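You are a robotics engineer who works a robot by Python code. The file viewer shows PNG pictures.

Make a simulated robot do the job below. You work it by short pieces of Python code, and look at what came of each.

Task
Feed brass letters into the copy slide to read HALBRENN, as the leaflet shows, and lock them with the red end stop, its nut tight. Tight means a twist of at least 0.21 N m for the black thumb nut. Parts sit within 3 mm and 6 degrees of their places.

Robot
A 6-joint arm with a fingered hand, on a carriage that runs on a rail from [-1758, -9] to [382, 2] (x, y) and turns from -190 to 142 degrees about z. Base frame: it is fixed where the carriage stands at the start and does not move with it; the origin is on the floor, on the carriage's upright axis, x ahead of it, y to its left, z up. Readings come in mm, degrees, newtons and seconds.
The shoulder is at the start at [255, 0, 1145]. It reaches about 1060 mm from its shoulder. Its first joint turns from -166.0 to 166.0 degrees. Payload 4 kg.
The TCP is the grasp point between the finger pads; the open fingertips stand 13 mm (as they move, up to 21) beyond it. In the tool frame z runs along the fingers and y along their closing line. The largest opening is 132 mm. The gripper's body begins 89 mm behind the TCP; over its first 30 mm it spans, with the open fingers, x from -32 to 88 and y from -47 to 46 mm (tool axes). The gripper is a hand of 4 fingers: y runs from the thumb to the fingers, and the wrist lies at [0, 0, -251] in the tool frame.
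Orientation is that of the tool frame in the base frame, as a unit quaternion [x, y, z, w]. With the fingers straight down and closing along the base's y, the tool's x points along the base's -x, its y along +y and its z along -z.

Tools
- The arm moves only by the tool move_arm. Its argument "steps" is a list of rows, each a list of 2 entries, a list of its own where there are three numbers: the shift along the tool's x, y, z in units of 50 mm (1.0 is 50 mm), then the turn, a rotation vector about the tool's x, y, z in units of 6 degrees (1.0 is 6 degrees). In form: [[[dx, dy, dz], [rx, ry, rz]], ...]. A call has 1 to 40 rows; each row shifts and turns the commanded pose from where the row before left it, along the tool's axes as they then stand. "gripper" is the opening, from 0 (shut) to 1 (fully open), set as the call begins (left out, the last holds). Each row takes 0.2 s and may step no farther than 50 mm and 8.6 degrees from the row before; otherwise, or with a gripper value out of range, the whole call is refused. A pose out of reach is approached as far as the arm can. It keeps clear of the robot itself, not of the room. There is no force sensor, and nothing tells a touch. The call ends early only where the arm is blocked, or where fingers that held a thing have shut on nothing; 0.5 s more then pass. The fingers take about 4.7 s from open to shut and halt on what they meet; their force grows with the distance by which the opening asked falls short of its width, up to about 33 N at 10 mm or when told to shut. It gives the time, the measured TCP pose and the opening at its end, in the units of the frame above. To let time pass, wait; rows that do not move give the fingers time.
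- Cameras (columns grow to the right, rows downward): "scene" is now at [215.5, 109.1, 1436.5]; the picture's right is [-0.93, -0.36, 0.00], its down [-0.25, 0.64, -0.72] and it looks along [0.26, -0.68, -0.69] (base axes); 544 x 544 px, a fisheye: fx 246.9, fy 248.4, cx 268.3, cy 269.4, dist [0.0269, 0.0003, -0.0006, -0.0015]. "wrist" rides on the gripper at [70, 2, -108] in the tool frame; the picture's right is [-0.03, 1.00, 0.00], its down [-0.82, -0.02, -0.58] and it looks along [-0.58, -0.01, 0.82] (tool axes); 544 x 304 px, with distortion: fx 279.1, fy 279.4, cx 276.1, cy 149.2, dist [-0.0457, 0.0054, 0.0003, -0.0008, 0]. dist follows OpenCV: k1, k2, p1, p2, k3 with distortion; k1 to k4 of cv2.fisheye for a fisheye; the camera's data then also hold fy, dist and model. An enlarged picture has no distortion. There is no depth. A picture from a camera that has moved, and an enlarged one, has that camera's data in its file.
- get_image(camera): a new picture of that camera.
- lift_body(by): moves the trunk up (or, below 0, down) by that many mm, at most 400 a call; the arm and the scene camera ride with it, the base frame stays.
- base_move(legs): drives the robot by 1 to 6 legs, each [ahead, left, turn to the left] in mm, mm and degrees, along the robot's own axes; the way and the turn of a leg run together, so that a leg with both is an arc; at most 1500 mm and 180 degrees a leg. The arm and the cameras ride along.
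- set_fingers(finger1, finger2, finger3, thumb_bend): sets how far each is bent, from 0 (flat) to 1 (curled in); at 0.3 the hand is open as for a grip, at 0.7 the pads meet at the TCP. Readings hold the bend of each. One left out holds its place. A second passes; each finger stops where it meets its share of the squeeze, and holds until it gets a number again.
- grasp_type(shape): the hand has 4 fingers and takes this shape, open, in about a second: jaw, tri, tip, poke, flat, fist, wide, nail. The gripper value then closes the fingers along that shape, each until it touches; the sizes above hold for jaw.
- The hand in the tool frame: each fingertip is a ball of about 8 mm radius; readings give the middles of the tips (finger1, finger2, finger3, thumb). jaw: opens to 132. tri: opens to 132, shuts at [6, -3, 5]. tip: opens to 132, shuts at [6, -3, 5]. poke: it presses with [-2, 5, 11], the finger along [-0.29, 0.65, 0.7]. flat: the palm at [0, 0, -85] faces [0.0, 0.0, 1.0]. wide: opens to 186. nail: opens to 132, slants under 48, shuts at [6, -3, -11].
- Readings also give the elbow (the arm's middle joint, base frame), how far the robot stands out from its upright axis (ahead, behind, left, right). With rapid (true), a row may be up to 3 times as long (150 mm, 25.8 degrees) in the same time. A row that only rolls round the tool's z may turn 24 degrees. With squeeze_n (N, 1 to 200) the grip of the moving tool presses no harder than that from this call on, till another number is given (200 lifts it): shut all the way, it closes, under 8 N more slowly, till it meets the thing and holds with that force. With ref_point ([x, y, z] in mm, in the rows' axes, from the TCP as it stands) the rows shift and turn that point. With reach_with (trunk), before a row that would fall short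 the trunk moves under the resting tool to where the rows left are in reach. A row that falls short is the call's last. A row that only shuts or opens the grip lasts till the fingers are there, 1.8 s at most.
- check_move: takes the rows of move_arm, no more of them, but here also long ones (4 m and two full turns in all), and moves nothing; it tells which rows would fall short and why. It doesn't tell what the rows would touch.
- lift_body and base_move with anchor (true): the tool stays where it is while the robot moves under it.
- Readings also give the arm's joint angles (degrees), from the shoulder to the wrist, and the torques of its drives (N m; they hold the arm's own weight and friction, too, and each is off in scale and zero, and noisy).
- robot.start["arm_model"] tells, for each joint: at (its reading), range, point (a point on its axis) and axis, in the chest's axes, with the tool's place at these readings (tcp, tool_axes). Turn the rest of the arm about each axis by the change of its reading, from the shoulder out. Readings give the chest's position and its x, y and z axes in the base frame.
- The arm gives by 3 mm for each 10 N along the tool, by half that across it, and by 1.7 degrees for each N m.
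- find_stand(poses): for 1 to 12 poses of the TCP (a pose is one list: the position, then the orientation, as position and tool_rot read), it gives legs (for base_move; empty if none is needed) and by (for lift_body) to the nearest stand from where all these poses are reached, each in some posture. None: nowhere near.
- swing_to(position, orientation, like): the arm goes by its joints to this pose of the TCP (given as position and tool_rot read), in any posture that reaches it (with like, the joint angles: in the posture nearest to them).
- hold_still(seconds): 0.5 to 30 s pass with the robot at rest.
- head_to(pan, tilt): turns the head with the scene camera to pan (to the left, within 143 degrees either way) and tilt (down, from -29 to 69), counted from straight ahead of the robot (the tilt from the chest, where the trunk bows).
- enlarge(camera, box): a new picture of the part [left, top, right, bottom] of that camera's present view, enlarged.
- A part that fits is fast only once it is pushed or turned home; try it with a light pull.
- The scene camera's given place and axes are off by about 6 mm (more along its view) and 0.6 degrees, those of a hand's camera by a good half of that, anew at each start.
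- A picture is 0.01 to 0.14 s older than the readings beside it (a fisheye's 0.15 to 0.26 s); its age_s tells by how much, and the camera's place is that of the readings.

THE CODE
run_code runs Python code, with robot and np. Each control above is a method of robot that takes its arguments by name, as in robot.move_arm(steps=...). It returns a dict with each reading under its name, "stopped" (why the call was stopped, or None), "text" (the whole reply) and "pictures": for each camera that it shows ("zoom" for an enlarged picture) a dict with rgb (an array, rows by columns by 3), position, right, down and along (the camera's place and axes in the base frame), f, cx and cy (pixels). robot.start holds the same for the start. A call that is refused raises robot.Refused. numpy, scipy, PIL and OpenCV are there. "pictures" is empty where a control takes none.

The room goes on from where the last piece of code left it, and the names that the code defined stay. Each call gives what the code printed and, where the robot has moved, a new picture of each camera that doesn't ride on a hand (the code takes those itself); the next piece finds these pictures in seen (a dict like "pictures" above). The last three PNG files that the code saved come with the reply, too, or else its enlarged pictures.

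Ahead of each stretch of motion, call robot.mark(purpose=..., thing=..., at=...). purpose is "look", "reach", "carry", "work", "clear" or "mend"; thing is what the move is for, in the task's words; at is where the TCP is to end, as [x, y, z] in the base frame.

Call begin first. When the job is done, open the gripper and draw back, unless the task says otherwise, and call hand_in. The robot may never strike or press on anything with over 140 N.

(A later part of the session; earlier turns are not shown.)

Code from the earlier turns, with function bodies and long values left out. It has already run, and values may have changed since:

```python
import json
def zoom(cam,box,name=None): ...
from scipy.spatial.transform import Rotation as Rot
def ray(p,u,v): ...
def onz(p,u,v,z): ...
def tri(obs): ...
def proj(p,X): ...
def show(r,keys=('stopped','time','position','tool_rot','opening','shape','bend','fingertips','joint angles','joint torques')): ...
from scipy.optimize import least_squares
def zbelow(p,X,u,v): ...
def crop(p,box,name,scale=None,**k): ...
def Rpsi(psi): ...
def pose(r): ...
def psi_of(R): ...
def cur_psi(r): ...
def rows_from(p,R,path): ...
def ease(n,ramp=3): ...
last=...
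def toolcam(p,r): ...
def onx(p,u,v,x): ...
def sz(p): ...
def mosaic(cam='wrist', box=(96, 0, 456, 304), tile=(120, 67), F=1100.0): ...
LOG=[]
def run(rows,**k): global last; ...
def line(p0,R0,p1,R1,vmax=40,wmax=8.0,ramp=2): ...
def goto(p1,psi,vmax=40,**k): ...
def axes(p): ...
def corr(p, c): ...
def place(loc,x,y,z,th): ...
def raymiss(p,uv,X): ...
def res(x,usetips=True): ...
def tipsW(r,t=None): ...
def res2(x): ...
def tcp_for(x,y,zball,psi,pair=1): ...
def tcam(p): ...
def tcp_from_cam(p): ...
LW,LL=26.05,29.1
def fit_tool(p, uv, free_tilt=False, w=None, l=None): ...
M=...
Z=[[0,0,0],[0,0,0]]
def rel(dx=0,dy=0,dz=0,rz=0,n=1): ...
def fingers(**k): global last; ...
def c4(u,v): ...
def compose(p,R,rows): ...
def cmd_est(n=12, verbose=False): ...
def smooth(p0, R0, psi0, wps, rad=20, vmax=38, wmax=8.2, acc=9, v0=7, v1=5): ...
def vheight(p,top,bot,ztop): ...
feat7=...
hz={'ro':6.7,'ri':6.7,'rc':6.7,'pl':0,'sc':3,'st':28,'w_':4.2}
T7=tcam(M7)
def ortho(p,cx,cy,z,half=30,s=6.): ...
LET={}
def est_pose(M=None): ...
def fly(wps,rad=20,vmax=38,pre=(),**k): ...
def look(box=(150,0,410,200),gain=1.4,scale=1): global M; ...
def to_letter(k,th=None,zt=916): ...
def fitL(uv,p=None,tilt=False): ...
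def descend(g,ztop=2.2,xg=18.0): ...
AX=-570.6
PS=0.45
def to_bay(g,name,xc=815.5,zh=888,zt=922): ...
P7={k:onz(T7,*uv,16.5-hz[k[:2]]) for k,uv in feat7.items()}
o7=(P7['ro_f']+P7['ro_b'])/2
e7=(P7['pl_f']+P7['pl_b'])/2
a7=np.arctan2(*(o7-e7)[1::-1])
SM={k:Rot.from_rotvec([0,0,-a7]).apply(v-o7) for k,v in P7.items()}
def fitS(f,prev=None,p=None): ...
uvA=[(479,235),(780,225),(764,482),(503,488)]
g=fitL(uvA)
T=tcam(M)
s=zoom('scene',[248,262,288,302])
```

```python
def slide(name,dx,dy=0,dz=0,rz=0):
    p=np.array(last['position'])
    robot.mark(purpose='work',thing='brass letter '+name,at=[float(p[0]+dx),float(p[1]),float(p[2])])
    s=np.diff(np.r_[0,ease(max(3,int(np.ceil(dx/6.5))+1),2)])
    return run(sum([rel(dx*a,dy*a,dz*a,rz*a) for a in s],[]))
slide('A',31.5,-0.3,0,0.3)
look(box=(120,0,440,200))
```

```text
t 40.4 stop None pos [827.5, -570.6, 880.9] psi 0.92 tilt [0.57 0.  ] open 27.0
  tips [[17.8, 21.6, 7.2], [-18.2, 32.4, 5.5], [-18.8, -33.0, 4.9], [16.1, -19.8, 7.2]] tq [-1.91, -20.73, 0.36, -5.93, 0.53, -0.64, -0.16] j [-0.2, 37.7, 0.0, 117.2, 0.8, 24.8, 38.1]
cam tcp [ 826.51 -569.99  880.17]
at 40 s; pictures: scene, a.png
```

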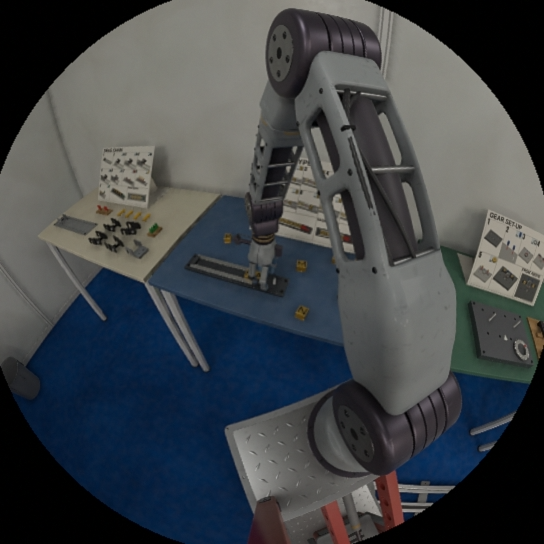

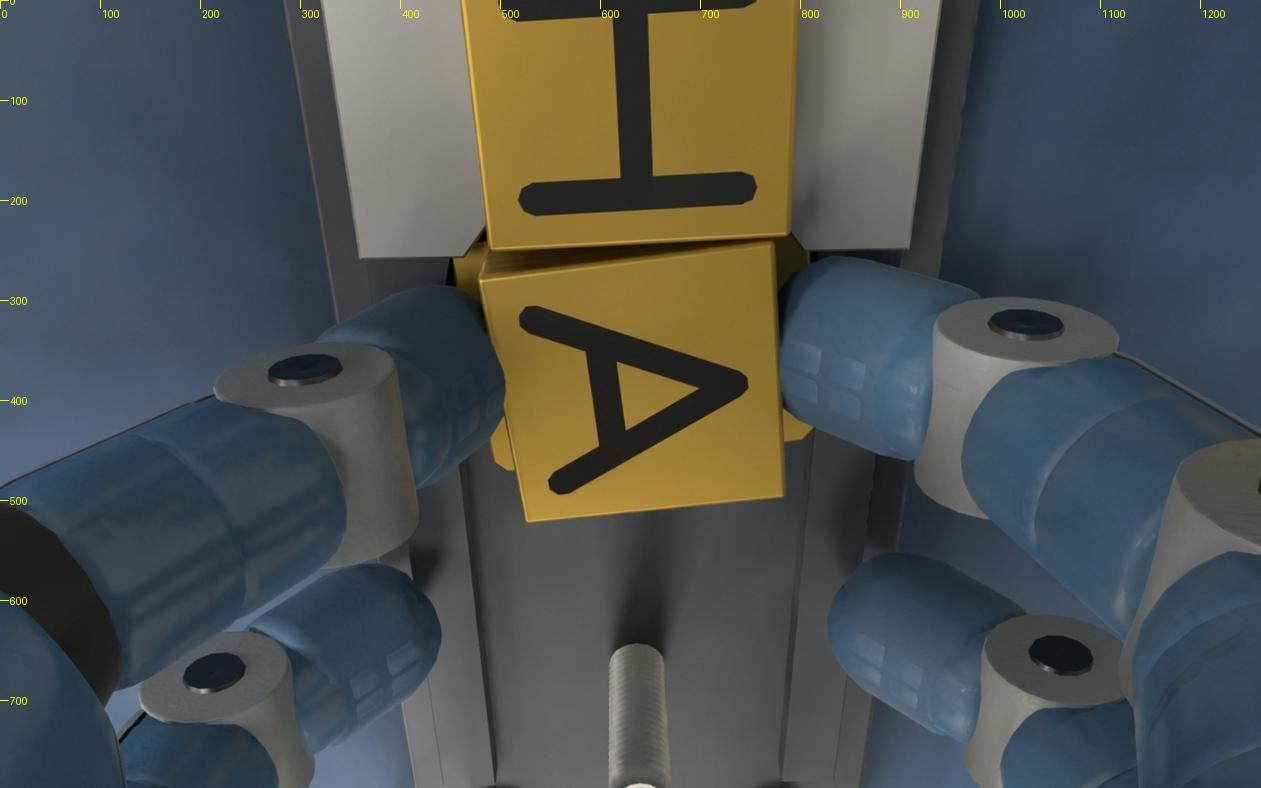

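```python
uvA=[(479,279),(774,240),(785,496),(527,522)]
g=fitL(uvA); gt=fitL(uvA,tilt=True)
sl=fitS({'ro_f':(359,258),'ro_b':(909,249),'ri_f':(464,257),'ri_b':(805,250)},prev=[(491,250),(791,234)])
zz=zoom('wrist',[222,40,342,107]); crop(zz,sz(zz),'a.png',scale=2.2,gain=1.9)
s=zoom('scene',[240,260,280,300]); crop(s,sz(s),'b.png',scale=1.8,gain=1.9)
```

```text
x,y,z,yaw,w,tilts [15.34  1.15  1.81 -5.6  28.57 -0.   -0.  ] rms 0.072
x,y,z,yaw,w,tilts [15.38  1.13  1.8  -5.69 28.34 -0.39 -1.01] rms 0.068
slide mouth x,y,floor z,yaw,prev x,y [27.19  0.76 17.55  0.09  4.05  0.52] rms 0.188
at 40 s; pictures: a.png, b.png
```

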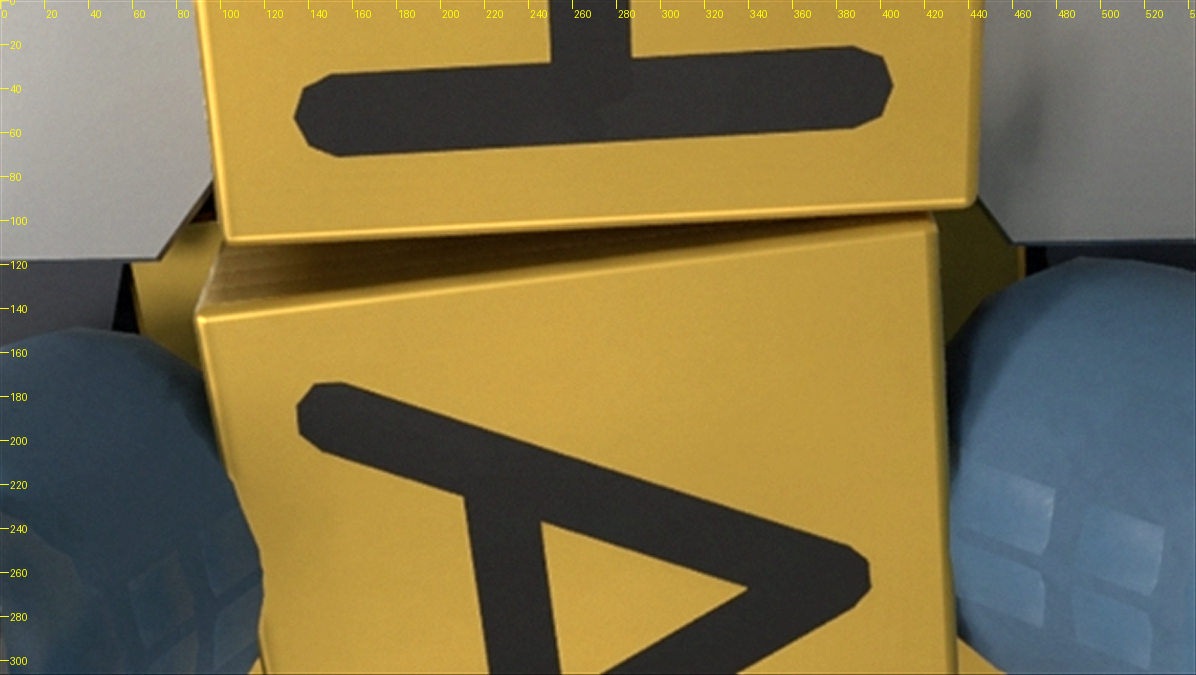

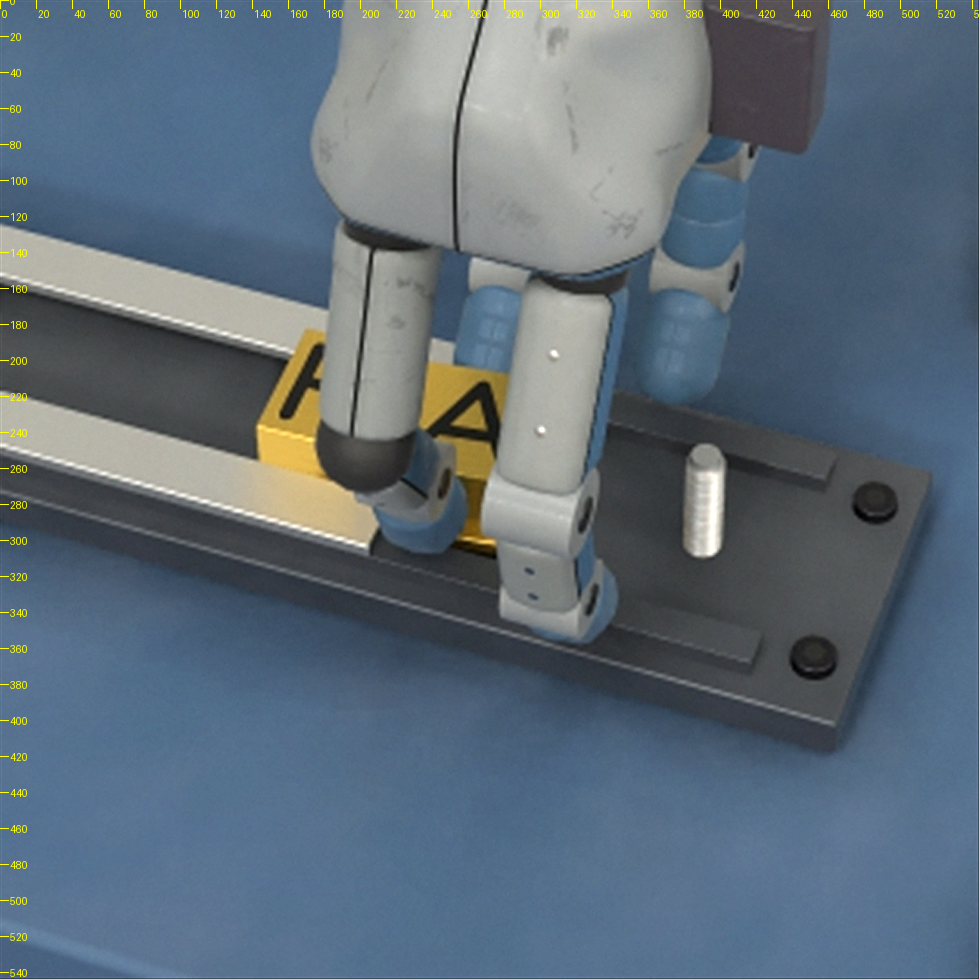

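```python
def about(c,moves):
    # moves: cumulative (dx,dy,dz,yaw) of the point c (tool frame)
    path=[]; c=np.array(c,float)
    for dx,dy,dz,yaw in moves:
        R=Rot.from_rotvec([0,0,np.radians(yaw)]); path.append((c+[dx,dy,dz]-R.apply(c),R))
    return rows_from(np.zeros(3),Rot.identity(),path)
run(about([16,1,0],[(0.5,0,-0.8,2.5),(2.5,0,-0.8,3.5),(4.0,0,-0.8,3.5)]))
look(box=(120,0,440,200))
```

```text
t 41.5 stop None pos [832.4, -567.8, 880.9] psi -2.75 tilt [ 0.23 -0.12] open 27.6
  tips [[17.1, 23.0, 8.2], [-18.2, 32.4, 5.5], [-18.8, -33.0, 4.9], [15.9, -19.3, 5.1]] tq [-1.45, -22.04, 0.06, -6.89, 0.42, -0.88, -0.26] j [-0.9, 37.8, 0.0, 116.8, 0.2, 25.2, 43.0]
cam tcp [ 833.15 -567.73  881.28]
at 42 s; pictures: scene, a.png
```

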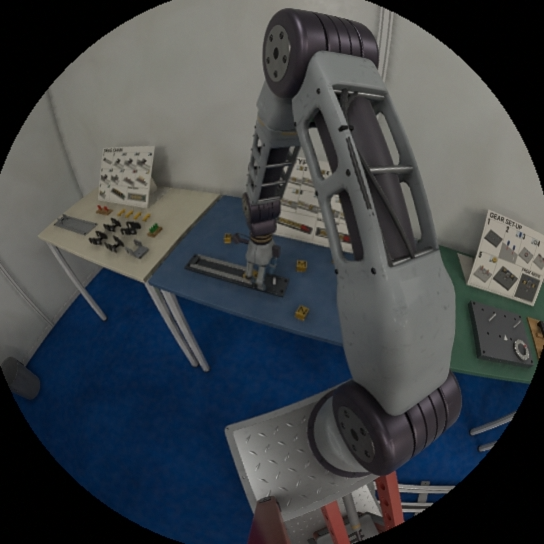

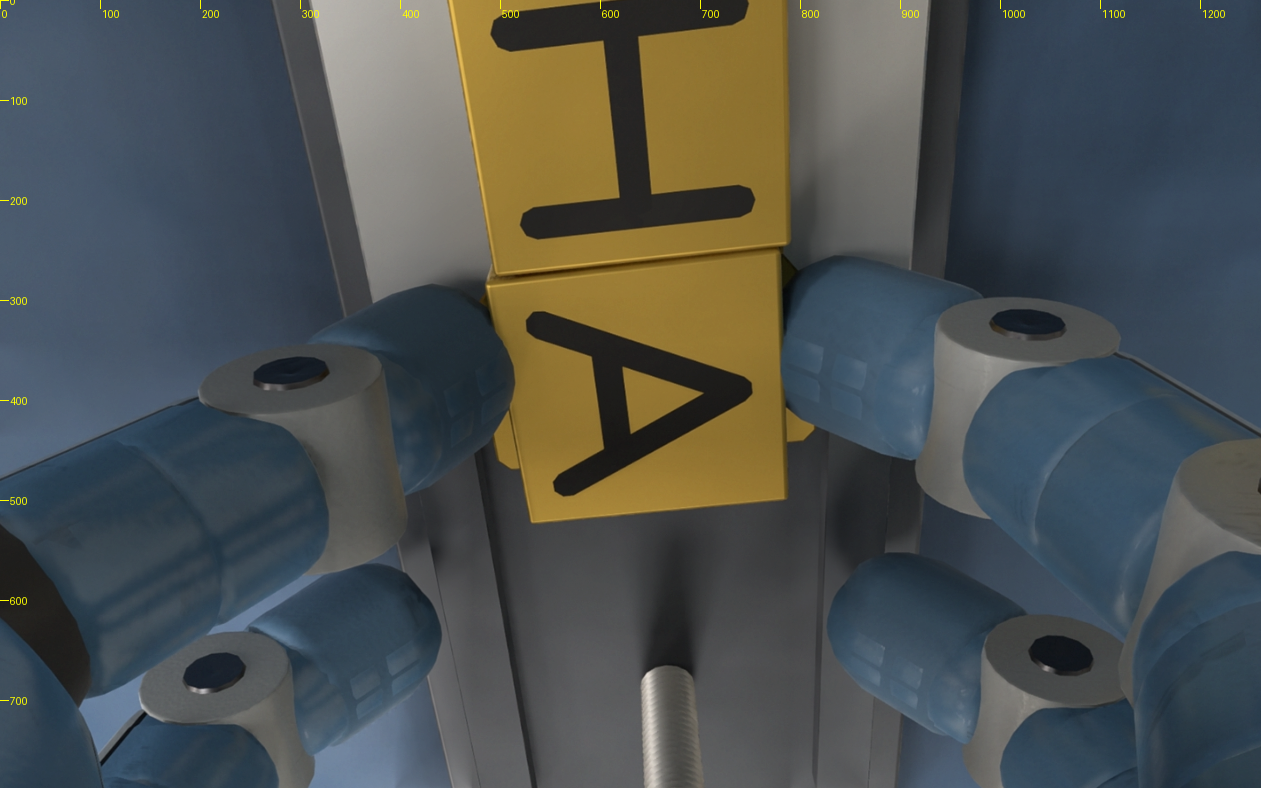

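```python
def release(op=48):
    robot.mark(purpose='clear',thing='brass letter in the copy slide',at=[float(x) for x in last['position']])
    run([Z],gripper=op/132)
    t=np.array(last['fingertips']); gap=min(t[0,1]-t[3,1],t[1,1]-t[2,1])-16
    print('gap',gap); return gap
def to_letter(k,ps,pair=-1,zt=916,pre=(),**kw):
    t=tcp_for(*LET[k]['c'],864.5,ps,pair)
    robot.mark(purpose='reach',thing='brass letter '+k[0],at=[float(x) for x in t])
    fly([(None,None,zt,None),(t[0],t[1],zt,ps),(t[0],t[1],892,ps)],rad=[18,12],pre=pre,**kw)
    look(box=(150,40,410,240))
gap=release(46)
if gap>30.5:
    LET['L']['c']=LET['L']['c']+[-1.5,0.5]
    to_letter('L',-3.9)
    s=zoom('scene',[240,260,280,300]); crop(s,sz(s),'b.png',scale=1.5,gain=1.9)
```

```text
t 43.0 stop None pos [833.4, -567.9, 880.6] psi -2.52 tilt [ 0.22 -0.23] open 52.3
  tips [[18.1, 34.6, 4.6], [-17.8, 37.8, 4.9], [-18.7, -37.4, 5.6], [18.2, -30.9, 4.4]] tq [0.08, -22.82, 0.52, -5.21, 0.26, -0.23, -0.12] j [-1.0, 38.0, 0.0, 116.8, 0.1, 25.0, 42.9]
gap 49.5
rows 9 goal [ 898.7 -665.3  892.    -3.9]
t 45.3 stop None pos [895.7, -666.5, 893.6] psi -3.67 tilt [0.13 0.34] open 46.7
  tips [[18.7, 30.8, 5.8], [-17.9, 31.1, 4.7], [-18.7, -30.8, 5.4], [18.2, -30.9, 4.4]] tq [-0.36, -27.2, 0.01, -7.51, 0.22, -0.13, -0.01] j [0.6, 46.4, 0.0, 93.8, 0.4, 39.9, 42.3]
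cam tcp [ 896.12 -665.49  893.17]
at 45 s; pictures: scene, a.png, b.png
```

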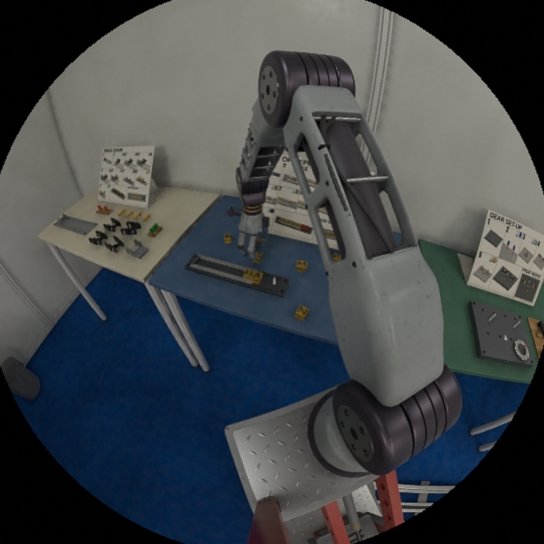

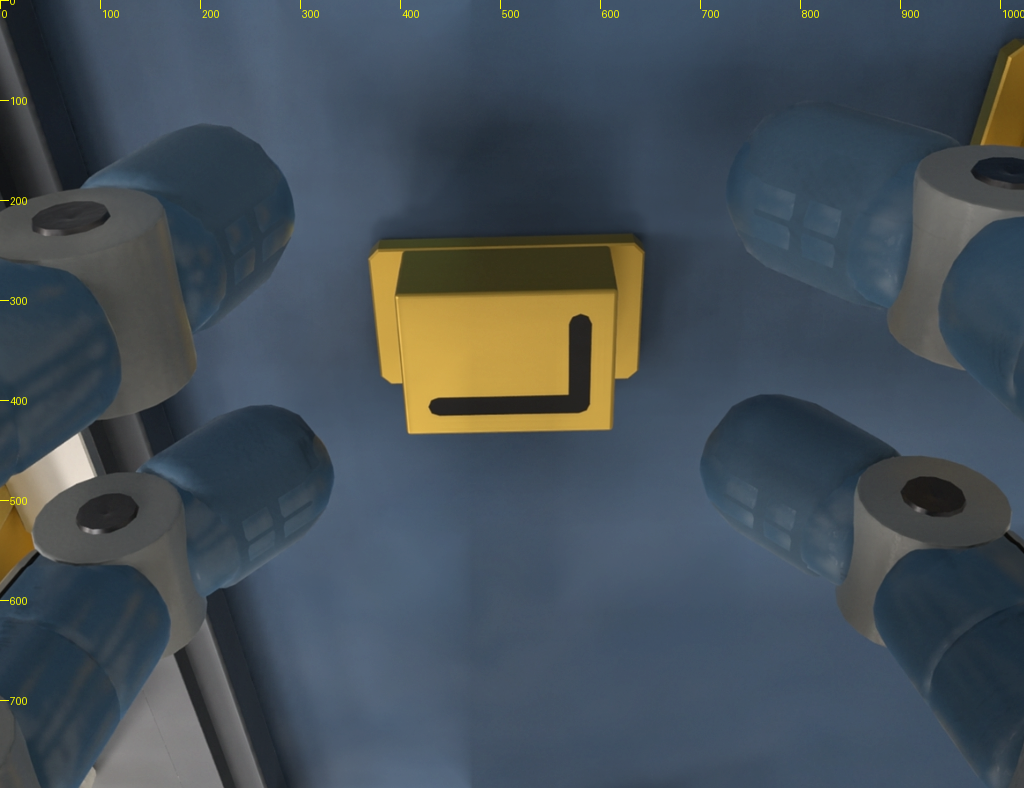

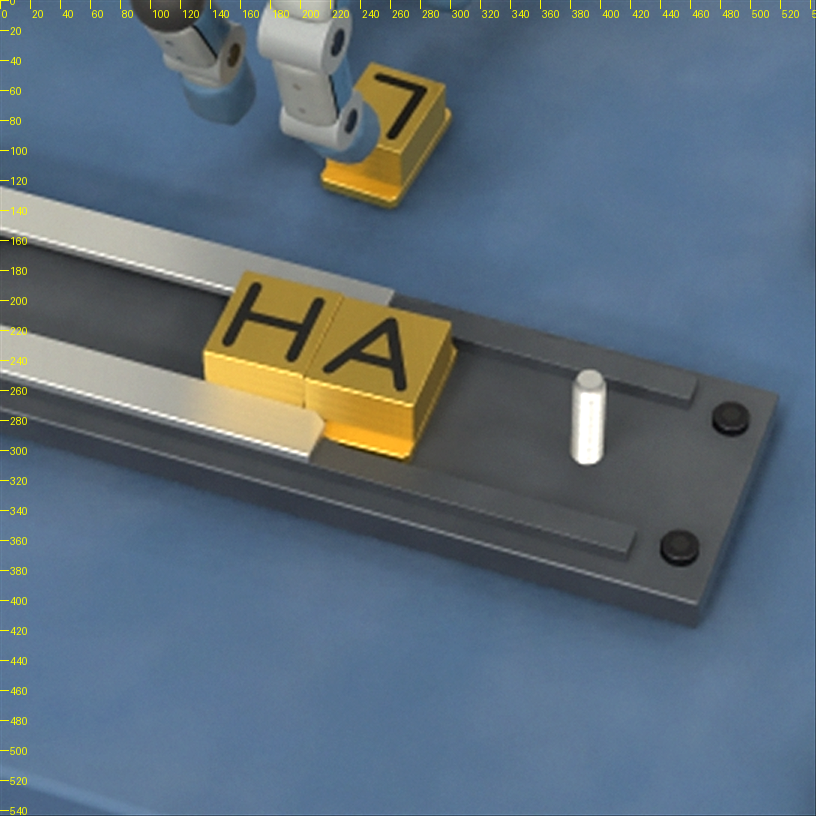

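```python
g=fitL([(395,294),(617,288),(612,430),(408,434)])
p,R=est_pose(M);print(p+R.apply(g[:3]))
if abs((p+R.apply(g[:3]))[2]-868.7)<1.6:
    descend(g,ztop=2.6,xg=-18)
    look(box=(150,70,410,240))
```

```text
x,y,z,yaw,w,tilts [-14.1   -0.81  23.78  -0.1   22.61  -0.    -0.  ] rms 0.033
[ 881.95 -664.14  869.58]
descend [ 3.9  -0.84 21.18 -0.1 ]
t 46.6 stop None pos [901.6, -666.3, 869.2] psi -3.67 tilt [0.12 0.23] open 46.7
  tips [[18.7, 30.8, 5.8], [-17.9, 31.1, 4.7], [-18.7, -30.8, 5.4], [18.2, -30.9, 4.4]] tq [-0.97, -28.18, 0.15, -7.45, 0.13, 0.02, -0.02] j [0.2, 49.1, 0.0, 92.7, 0.4, 38.3, 42.7]
cam tcp [ 901.53 -666.37  870.08]
at 47 s; pictures: scene, a.png
```

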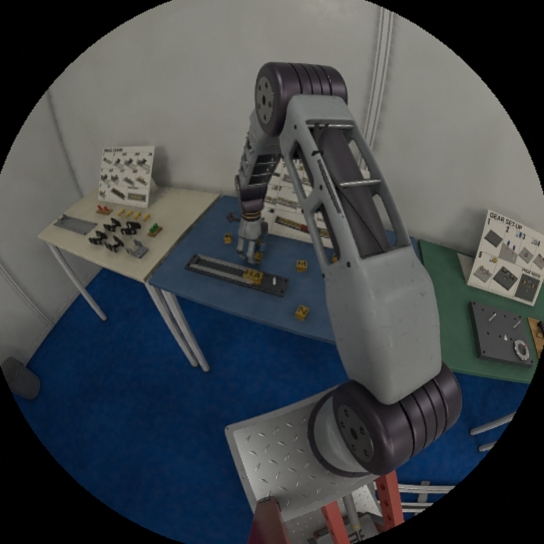

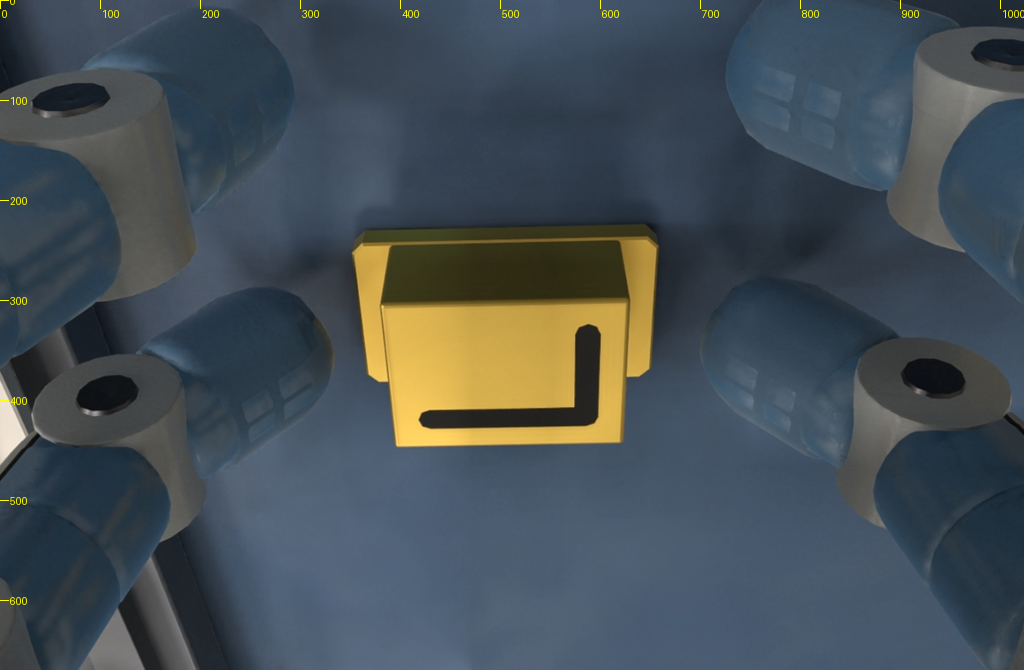

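```python
g=fitL([(381,305),(630,298),(623,443),(396,447)])
p,R=est_pose(M);print(p+R.apply(g[:3]))
print(robot.check_move(steps=[Z])['text'])
for rows,k,r in LOG[-4:]:
    print(r['position'],r['chest position'],np.sum([x[0] for x in rows],0)*50 if rows else None)
```

```text
x,y,z,yaw,w,tilts [-18.85  -1.19   1.16  -0.08  22.37  -0.    -0.  ] rms 0.042
[ 882.84 -663.92  868.45]
every row is in reach
fingertips at the last pose, as now bent (base frame): [[917.0, -698.0, 864.0], [881.0, -695.0, 865.0], [886.0, -633.0, 866.0], [922.0, -636.0, 866.0]]
[832.4, -567.8, 880.9] [514.9, -195.6, 1143.7] [ 4.07 -1.15 -0.8 ]
[833.4, -567.9, 880.6] [515.2, -195.8, 1143.6] [0 0 0]
[895.7, -666.5, 893.6] [515.1, -195.8, 1143.6] [ 70.47  94.   -11.96]
[901.6, -666.3, 869.2] [515.2, -195.8, 1143.6] [ 3.9  -0.84 21.18]
at 47 s; pictures: scene
```

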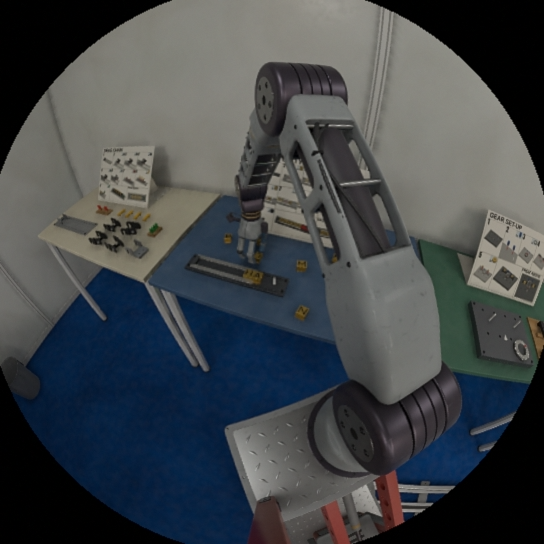

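```python
def cmd_pos(n=8):
    rng=np.random.default_rng(0); acc=[]; R=pose(last)[1]; t=np.array(last['fingertips']).mean(0)
    for i in range(n):
        d=(np.array([i,i*3,i*5])%n+0.5)/n-0.5
        txt=robot.check_move(steps=[[list(map(float,R.inv().apply(d)/50)),[0,0,0]]])['text']
        acc.append(np.mean(json.loads(txt.split('(base frame):')[1].strip().split('\n')[0]),0)-d-R.apply([0,0,5]))
    return np.mean(acc,0)
print(cmd_pos())
run(rel(-0.8,-1.1,-1.3))
print(cmd_pos())
fingers(finger2=0.66,finger3=0.66)
look(box=(150,70,410,240))
```

```text
[ 901.52 -665.43  870.25]
t 47.0 stop None pos [900.7, -664.6, 871.8] psi -3.67 tilt [0.12 0.23] open 46.7
  tips [[18.7, 30.8, 5.8], [-17.9, 31.1, 4.7], [-18.7, -30.8, 5.4], [18.2, -30.9, 4.4]] tq [-0.2, -27.69, -0.22, -6.63, 0.14, -0.11, 0.01] j [0.1, 48.7, 0.0, 93.2, 0.4, 38.2, 42.7]
[ 900.8  -664.27  871.56]
t 48.2 stop None pos [900.8, -664.6, 871.9] open 47.4 bend [0.56, 0.61, 0.62, 0.56] 
  tips [[18.7, 30.8, 5.8], [-17.9, 21.7, 7.7], [-18.6, -19.7, 5.4], [18.2, -30.9, 4.4]] tq [0.07, -28.41, 0.33, -7.06, 0.1, -0.17, -0.02]
cam tcp [ 901.21 -663.78  872.77]
at 48 s; pictures: scene, a.png
```

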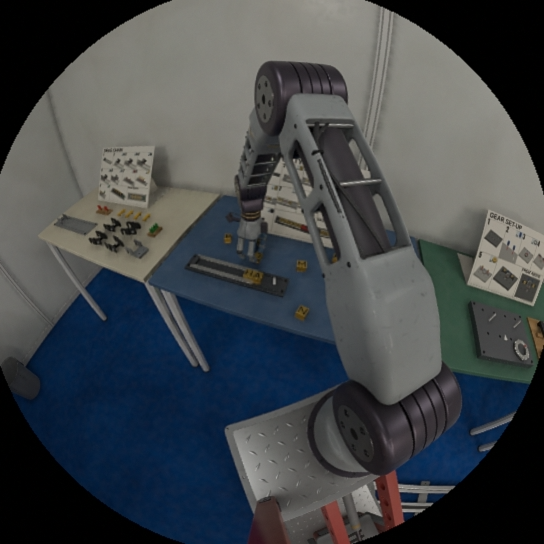

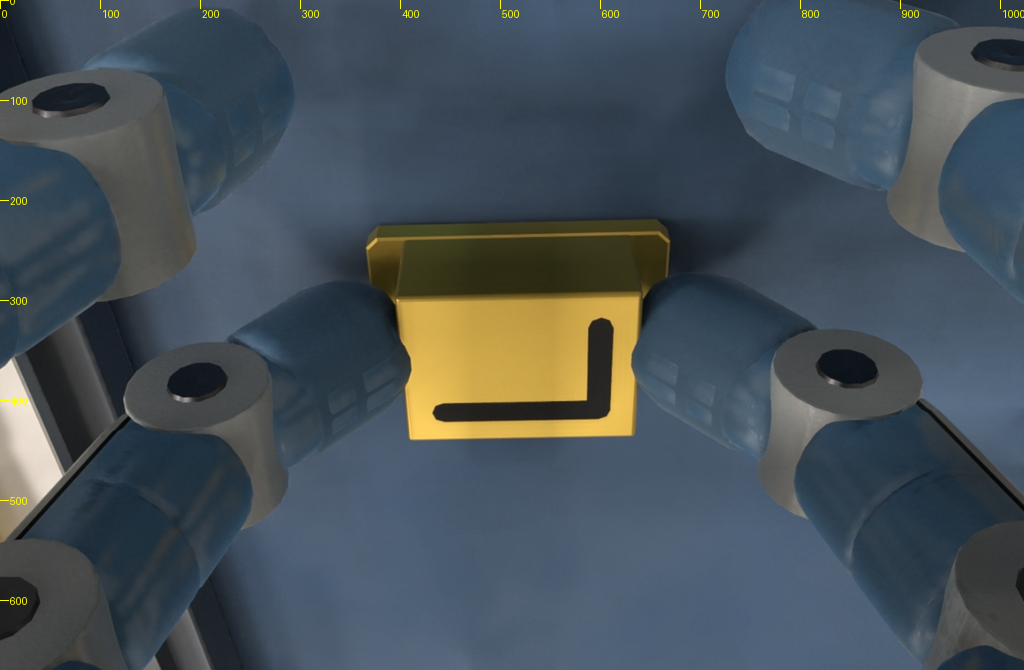

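```python
uv=[(396,298),(642,292),(634,436),(409,440)]
g=fitL(uv);fitL(uv,tilt=True)
def cmd_rot(n=12):
    Rs=[];acc=Rot.identity()
    for rows,k,r in LOG[::-1][:n]:
        Rs.append(pose(r)[1]*acc)
        if r['stopped']: break
        if rows: acc=compose(np.zeros(3),Rot.identity(),rows)[1]*acc
    return Rot.concatenate(Rs).mean()
p,R=cmd_est(30);print(p,psi_of(R),np.degrees(R.as_matrix()[:2,2]))
R=cmd_rot();print(cmd_pos(),psi_of(R),np.degrees(R.as_matrix()[:2,2]))
def fly(wps,rad=20,vmax=38,pre=(),**k):
    p,R=cmd_pos(),cmd_rot(); ps=psi_of(R); ps+=360*round((cur_psi(last)-ps)/360)
    assert np.linalg.norm(p-last['position'])<8,(p,last['position'])
    wps=[[a if a is not None else b for a,b in zip(w,(p[0],p[1],p[2],ps))] for w in wps]
    rows=rows_from(p,R,smooth(p,R,ps,wps,rad=rad,vmax=vmax))
    assert len(rows)+len(pre)<=40,len(rows)
    t=robot.check_move(steps=rows)['text']
    assert t.startswith('every row'),t
    print('rows',len(rows),'goal',np.round(wps[-1],1))
    return run(list(pre)+rows,**k)
_cp=cmd_pos
def cmd_pos(n=8):
    R=pose(last)[1]; return _cp(n)+R.apply([0,0,5])-R.apply(np.array(last['fingertips']).mean(0))
print(cmd_pos())
def to_bay(g,name,base=0,xc=815,zh=888,zt=922,box=(120,0,440,240)):
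    ps=base+PS+g[3]; off=Rpsi(ps).apply([g[0],g[1],0]); t=np.array([xc,AX,0])-off
    robot.mark(purpose='carry',thing='brass letter '+name,at=[float(t[0]),float(t[1]),880.5])
    fly([(None,None,zt,None),(t[0],t[1],zt,ps),(t[0],t[1],zh,ps)],rad=[22,10])
    look(box=box)
to_bay(g,'L',180,box=(120,20,440,304))
print(cmd_pos())
```

```text
x,y,z,yaw,w,tilts [-19.11   0.4    2.77   0.03  22.43  -0.    -0.  ] rms 0.034
x,y,z,yaw,w,tilts [-19.08   0.39   2.78  -0.    21.99  -0.09  -1.52] rms 0.022
[ 900.8  -664.58  872.41] -3.924316037507259 [0.05 0.13]
[ 900.74 -664.77  870.81] -3.8638242952308297 [0.07 0.17]
[ 900.67 -664.29  871.64]
rows 29 goal [ 795.9 -571.2  888.   180.5]
t 54.5 stop None pos [795.8, -571.5, 888.6] psi 180.23 tilt [ 0.   -0.11] open 47.4
  tips [[18.7, 30.8, 5.8], [-17.9, 21.7, 7.7], [-18.6, -19.7, 5.4], [18.2, -30.9, 4.4]] tq [-0.73, -23.07, 0.17, -5.72, 0.11, -0.18, 0.03] j [2.7, 35.5, 0.0, 120.3, 0.0, 24.1, -143.5]
cam tcp [ 795.02 -570.57  888.55]
[ 796.29 -571.09  887.83]
at 54 s; pictures: scene, a.png
```

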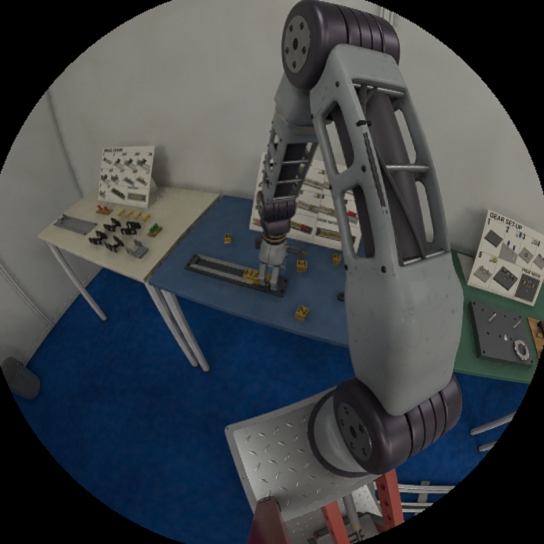

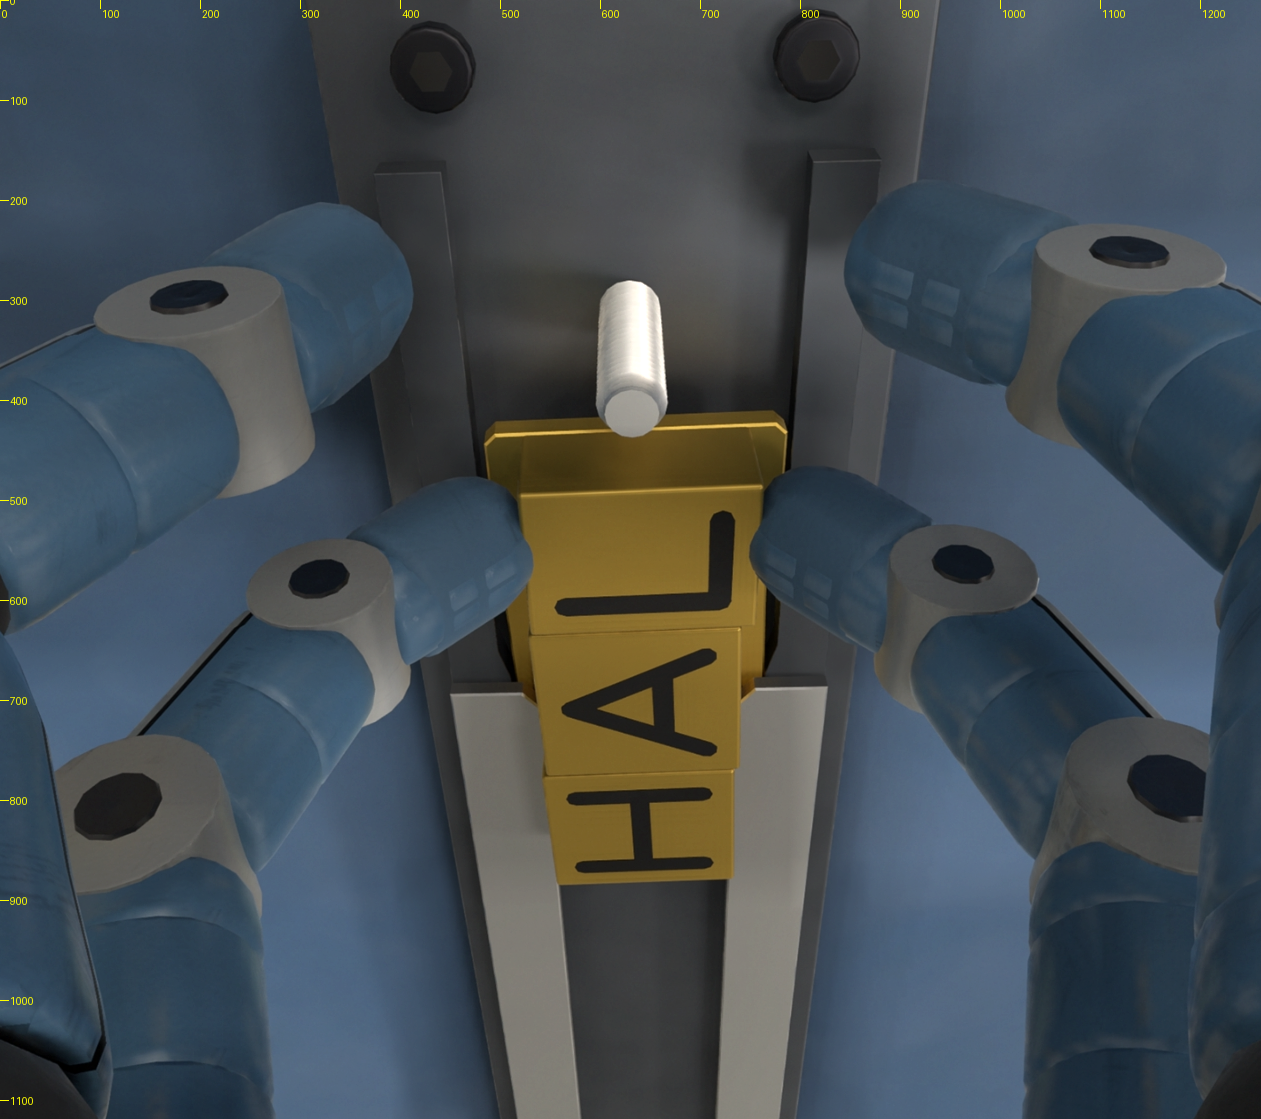

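```python
def fitS(f,prev=None,p=None,base=0):
    T=tcam(p or M); ks=list(f)
    def r_(x):
        R=Rot.from_rotvec(np.radians([0,0,x[3]+base]))
        o=raymiss(T,np.array([f[k] for k in ks],float),R.apply(np.array([SM[k] for k in ks]))+x[:3])
        if prev: o+=raymiss(T,np.array(prev,float),R.apply(np.array([[x[4],x[5]-LL/2,-15.9],[x[4],x[5]+LL/2,-15.9]]))+x[:3])+[x[5]*0.4]
        return np.array(o)
    s=least_squares(r_,[55 if base==0 else -55,0,25,0,-20,0]); print('slide mouth x,y,floor z,yaw,prev x,y',s.x,'rms',round(float(np.std(s.fun)),3))
    q,Q=est_pose(p or M); print('  mouth world',q+Q.apply(s.x[:3])); return s.x
uv=[(518,494),(763,484),(756,627),(531,635)]
g=fitL(uv);fitL(uv,tilt=True)
sl=fitS({'sc_b':(431,72),'sc_f':(818,61),'ro_b':(451,694),'ro_f':(827,686),'stud':(632,413)},base=180)
sl2=fitS({'ro_b':(451,694),'ro_f':(827,686)},prev=[(738,768),(545,776)],base=180)
```

```text
x,y,z,yaw,w,tilts [-18.88   0.83   3.19  -0.74  22.25   0.    -0.  ] rms 0.091
x,y,z,yaw,w,tilts [-18.81   0.87   3.17  -0.24  21.57   1.22  -2.41] rms 0.026
slide mouth x,y,floor z,yaw,prev x,y [-55.55   0.18  25.67  -0.27 -20.     0.  ] rms 0.47
  mouth world [ 850.99 -570.66  862.95]
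slide mouth x,y,floor z,yaw,prev x,y [-55.37   0.19  24.94  -0.56   8.16  -0.06] rms 0.131
  mouth world [ 850.8  -570.65  863.69]
at 54 s; pictures: none, as the robot has not moved
```

```python
M9=M;L9=last
run(rel(0,-0.8,3.0,0)+rel(-0.5,0,2.5)+rel(-0.5,0,1.3))
look(box=(150,20,410,264))
```

```text
t 55.3 stop None pos [797.4, -571.7, 881.0] psi 180.23 tilt [ 0.   -0.11] open 47.4
  tips [[18.7, 30.8, 5.8], [-17.9, 21.7, 7.7], [-18.5, -20.3, 7.3], [18.2, -30.9, 4.4]] tq [0.02, -22.55, -0.18, -5.25, 0.27, -0.05, -0.08] j [2.8, 36.4, 0.0, 120.1, 0.1, 23.3, -143.6]
cam tcp [ 795.57 -572.11  881.4 ]
at 55 s; pictures: scene, a.png
```

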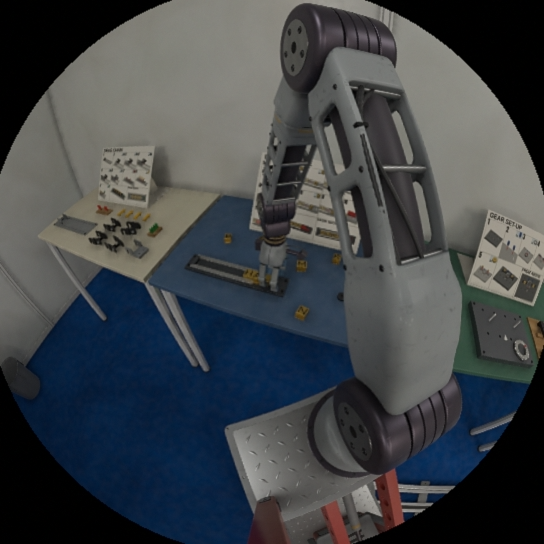

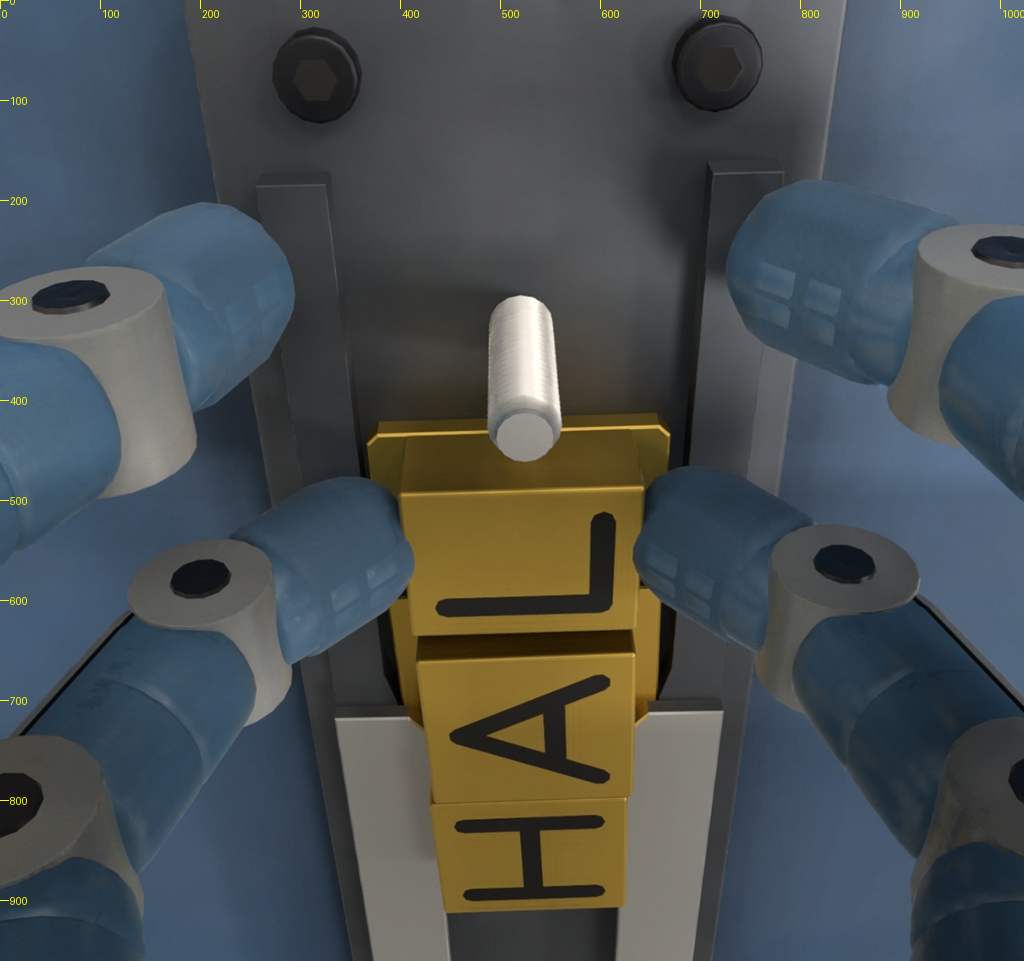

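```python
M10=M;L10=last
uv=[(400,493),(644,486),(636,629),(413,635)]
g=fitL(uv);fitL(uv,tilt=True)
ga=fitL([(416,660),(635,652),(633,795),(431,803)])
sl=fitS({'sc_b':(315,80),'sc_f':(720,68),'ro_b':(335,718),'ro_f':(723,711)},base=180)
```

```text
x,y,z,yaw,w,tilts [-19.54   0.78   3.88  -0.26  22.5    0.    -0.  ] rms 0.037
x,y,z,yaw,w,tilts [-19.51   0.79   3.88  -0.06  22.15   0.47  -1.2 ] rms 0.004
x,y,z,yaw,w,tilts [-47.69   1.16   2.35  -1.35  28.13   0.    -0.  ] rms 0.123
slide mouth x,y,floor z,yaw,prev x,y [-55.17   1.31  19.55  -0.24 -20.     0.  ] rms 0.075
  mouth world [ 851.66 -570.37  861.69]
at 55 s; pictures: none, as the robot has not moved
```

```python
def slide(name,dx,dy=0,dz=0,rz=0):
    p,R=pose(last)
    robot.mark(purpose='work',thing='brass letter '+name,at=[float(x) for x in p+R.apply([dx,dy,dz])])
    s=np.diff(np.r_[0,ease(max(3,int(np.ceil(abs(dx)/6.5))+1),2)]); e=np.zeros(len(s)); e[:2]=0.5
    return run(sum([rel(dx*a,dy*b,dz*b,rz*b) for a,b in zip(s,e)],[]))
slide('L',-32.5,0.5,0,0)
look(box=(150,20,410,264))
```

```text
t 56.9 stop None pos [829.5, -570.5, 882.3] psi 180.23 tilt [ 0.   -0.11] open 47.4
  tips [[18.7, 30.8, 5.8], [-17.9, 21.7, 7.7], [-18.5, -20.3, 7.3], [18.2, -30.9, 4.4]] tq [-1.67, -22.71, 0.17, -5.63, 0.41, -0.28, -0.05] j [-0.4, 37.8, 0.0, 116.7, 0.0, 25.4, -140.4]
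cam tcp [ 827.63 -571.1   881.47]
at 57 s; pictures: scene, a.png
```

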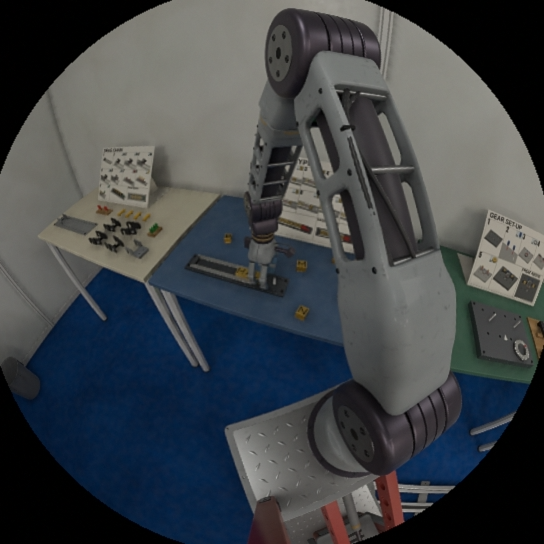

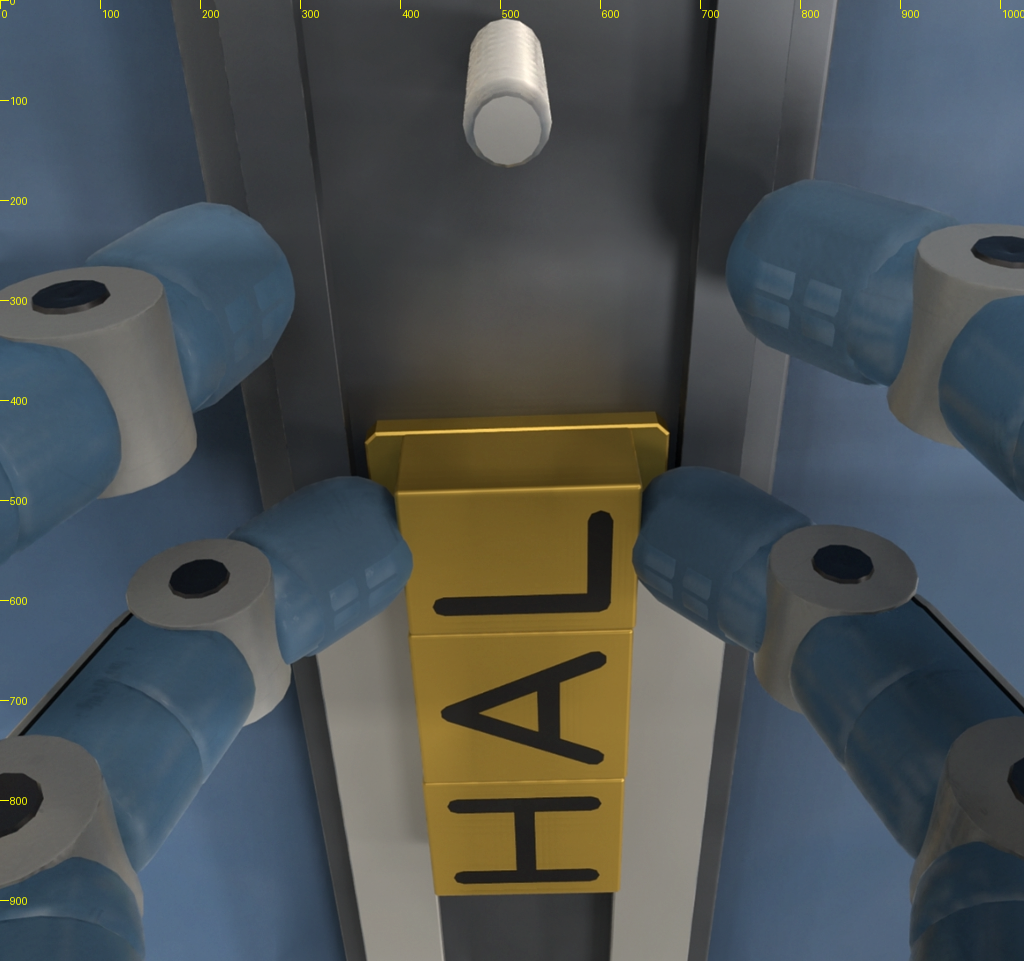

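```python
M11=M;L11=last
gap=release(54)
if gap>30.5:
    LET['B']['c']=LET['B']['c']+[-1.5,1.0]
    to_letter('B',197.4)
    s=zoom('scene',[230,256,280,306]); crop(s,sz(s),'b.png',scale=1.2,gain=1.9)
```

```text
t 58.6 stop None pos [830.0, -570.3, 882.3] psi 180.23 tilt [ 0.   -0.11] open 54.8
  tips [[17.8, 35.2, 5.4], [-18.1, 34.9, 4.9], [-17.0, -35.0, 4.9], [18.3, -35.9, 5.4]] tq [-0.18, -23.38, 0.41, -5.7, 0.18, -0.07, -0.03] j [-0.4, 37.8, 0.0, 116.7, 0.1, 25.4, -140.4]
gap 53.900000000000006
rows 12 goal [1007.6 -730.4  892.   197.4]
t 61.3 stop None pos [1006.3, -730.6, 893.6] psi 197.02 tilt [-0.19 -0.26] open 54.3
  tips [[17.8, 35.2, 5.4], [-18.1, 34.9, 4.9], [-17.0, -35.0, 4.9], [18.0, -35.4, 5.4]] tq [-0.27, -32.93, 0.58, -8.46, 0.16, -0.15, -0.03] j [-3.2, 60.8, 0.0, 62.3, -0.3, 56.8, -154.3]
cam tcp [1005.29 -731.21  892.6 ]
at 61 s; pictures: scene, a.png, b.png
```

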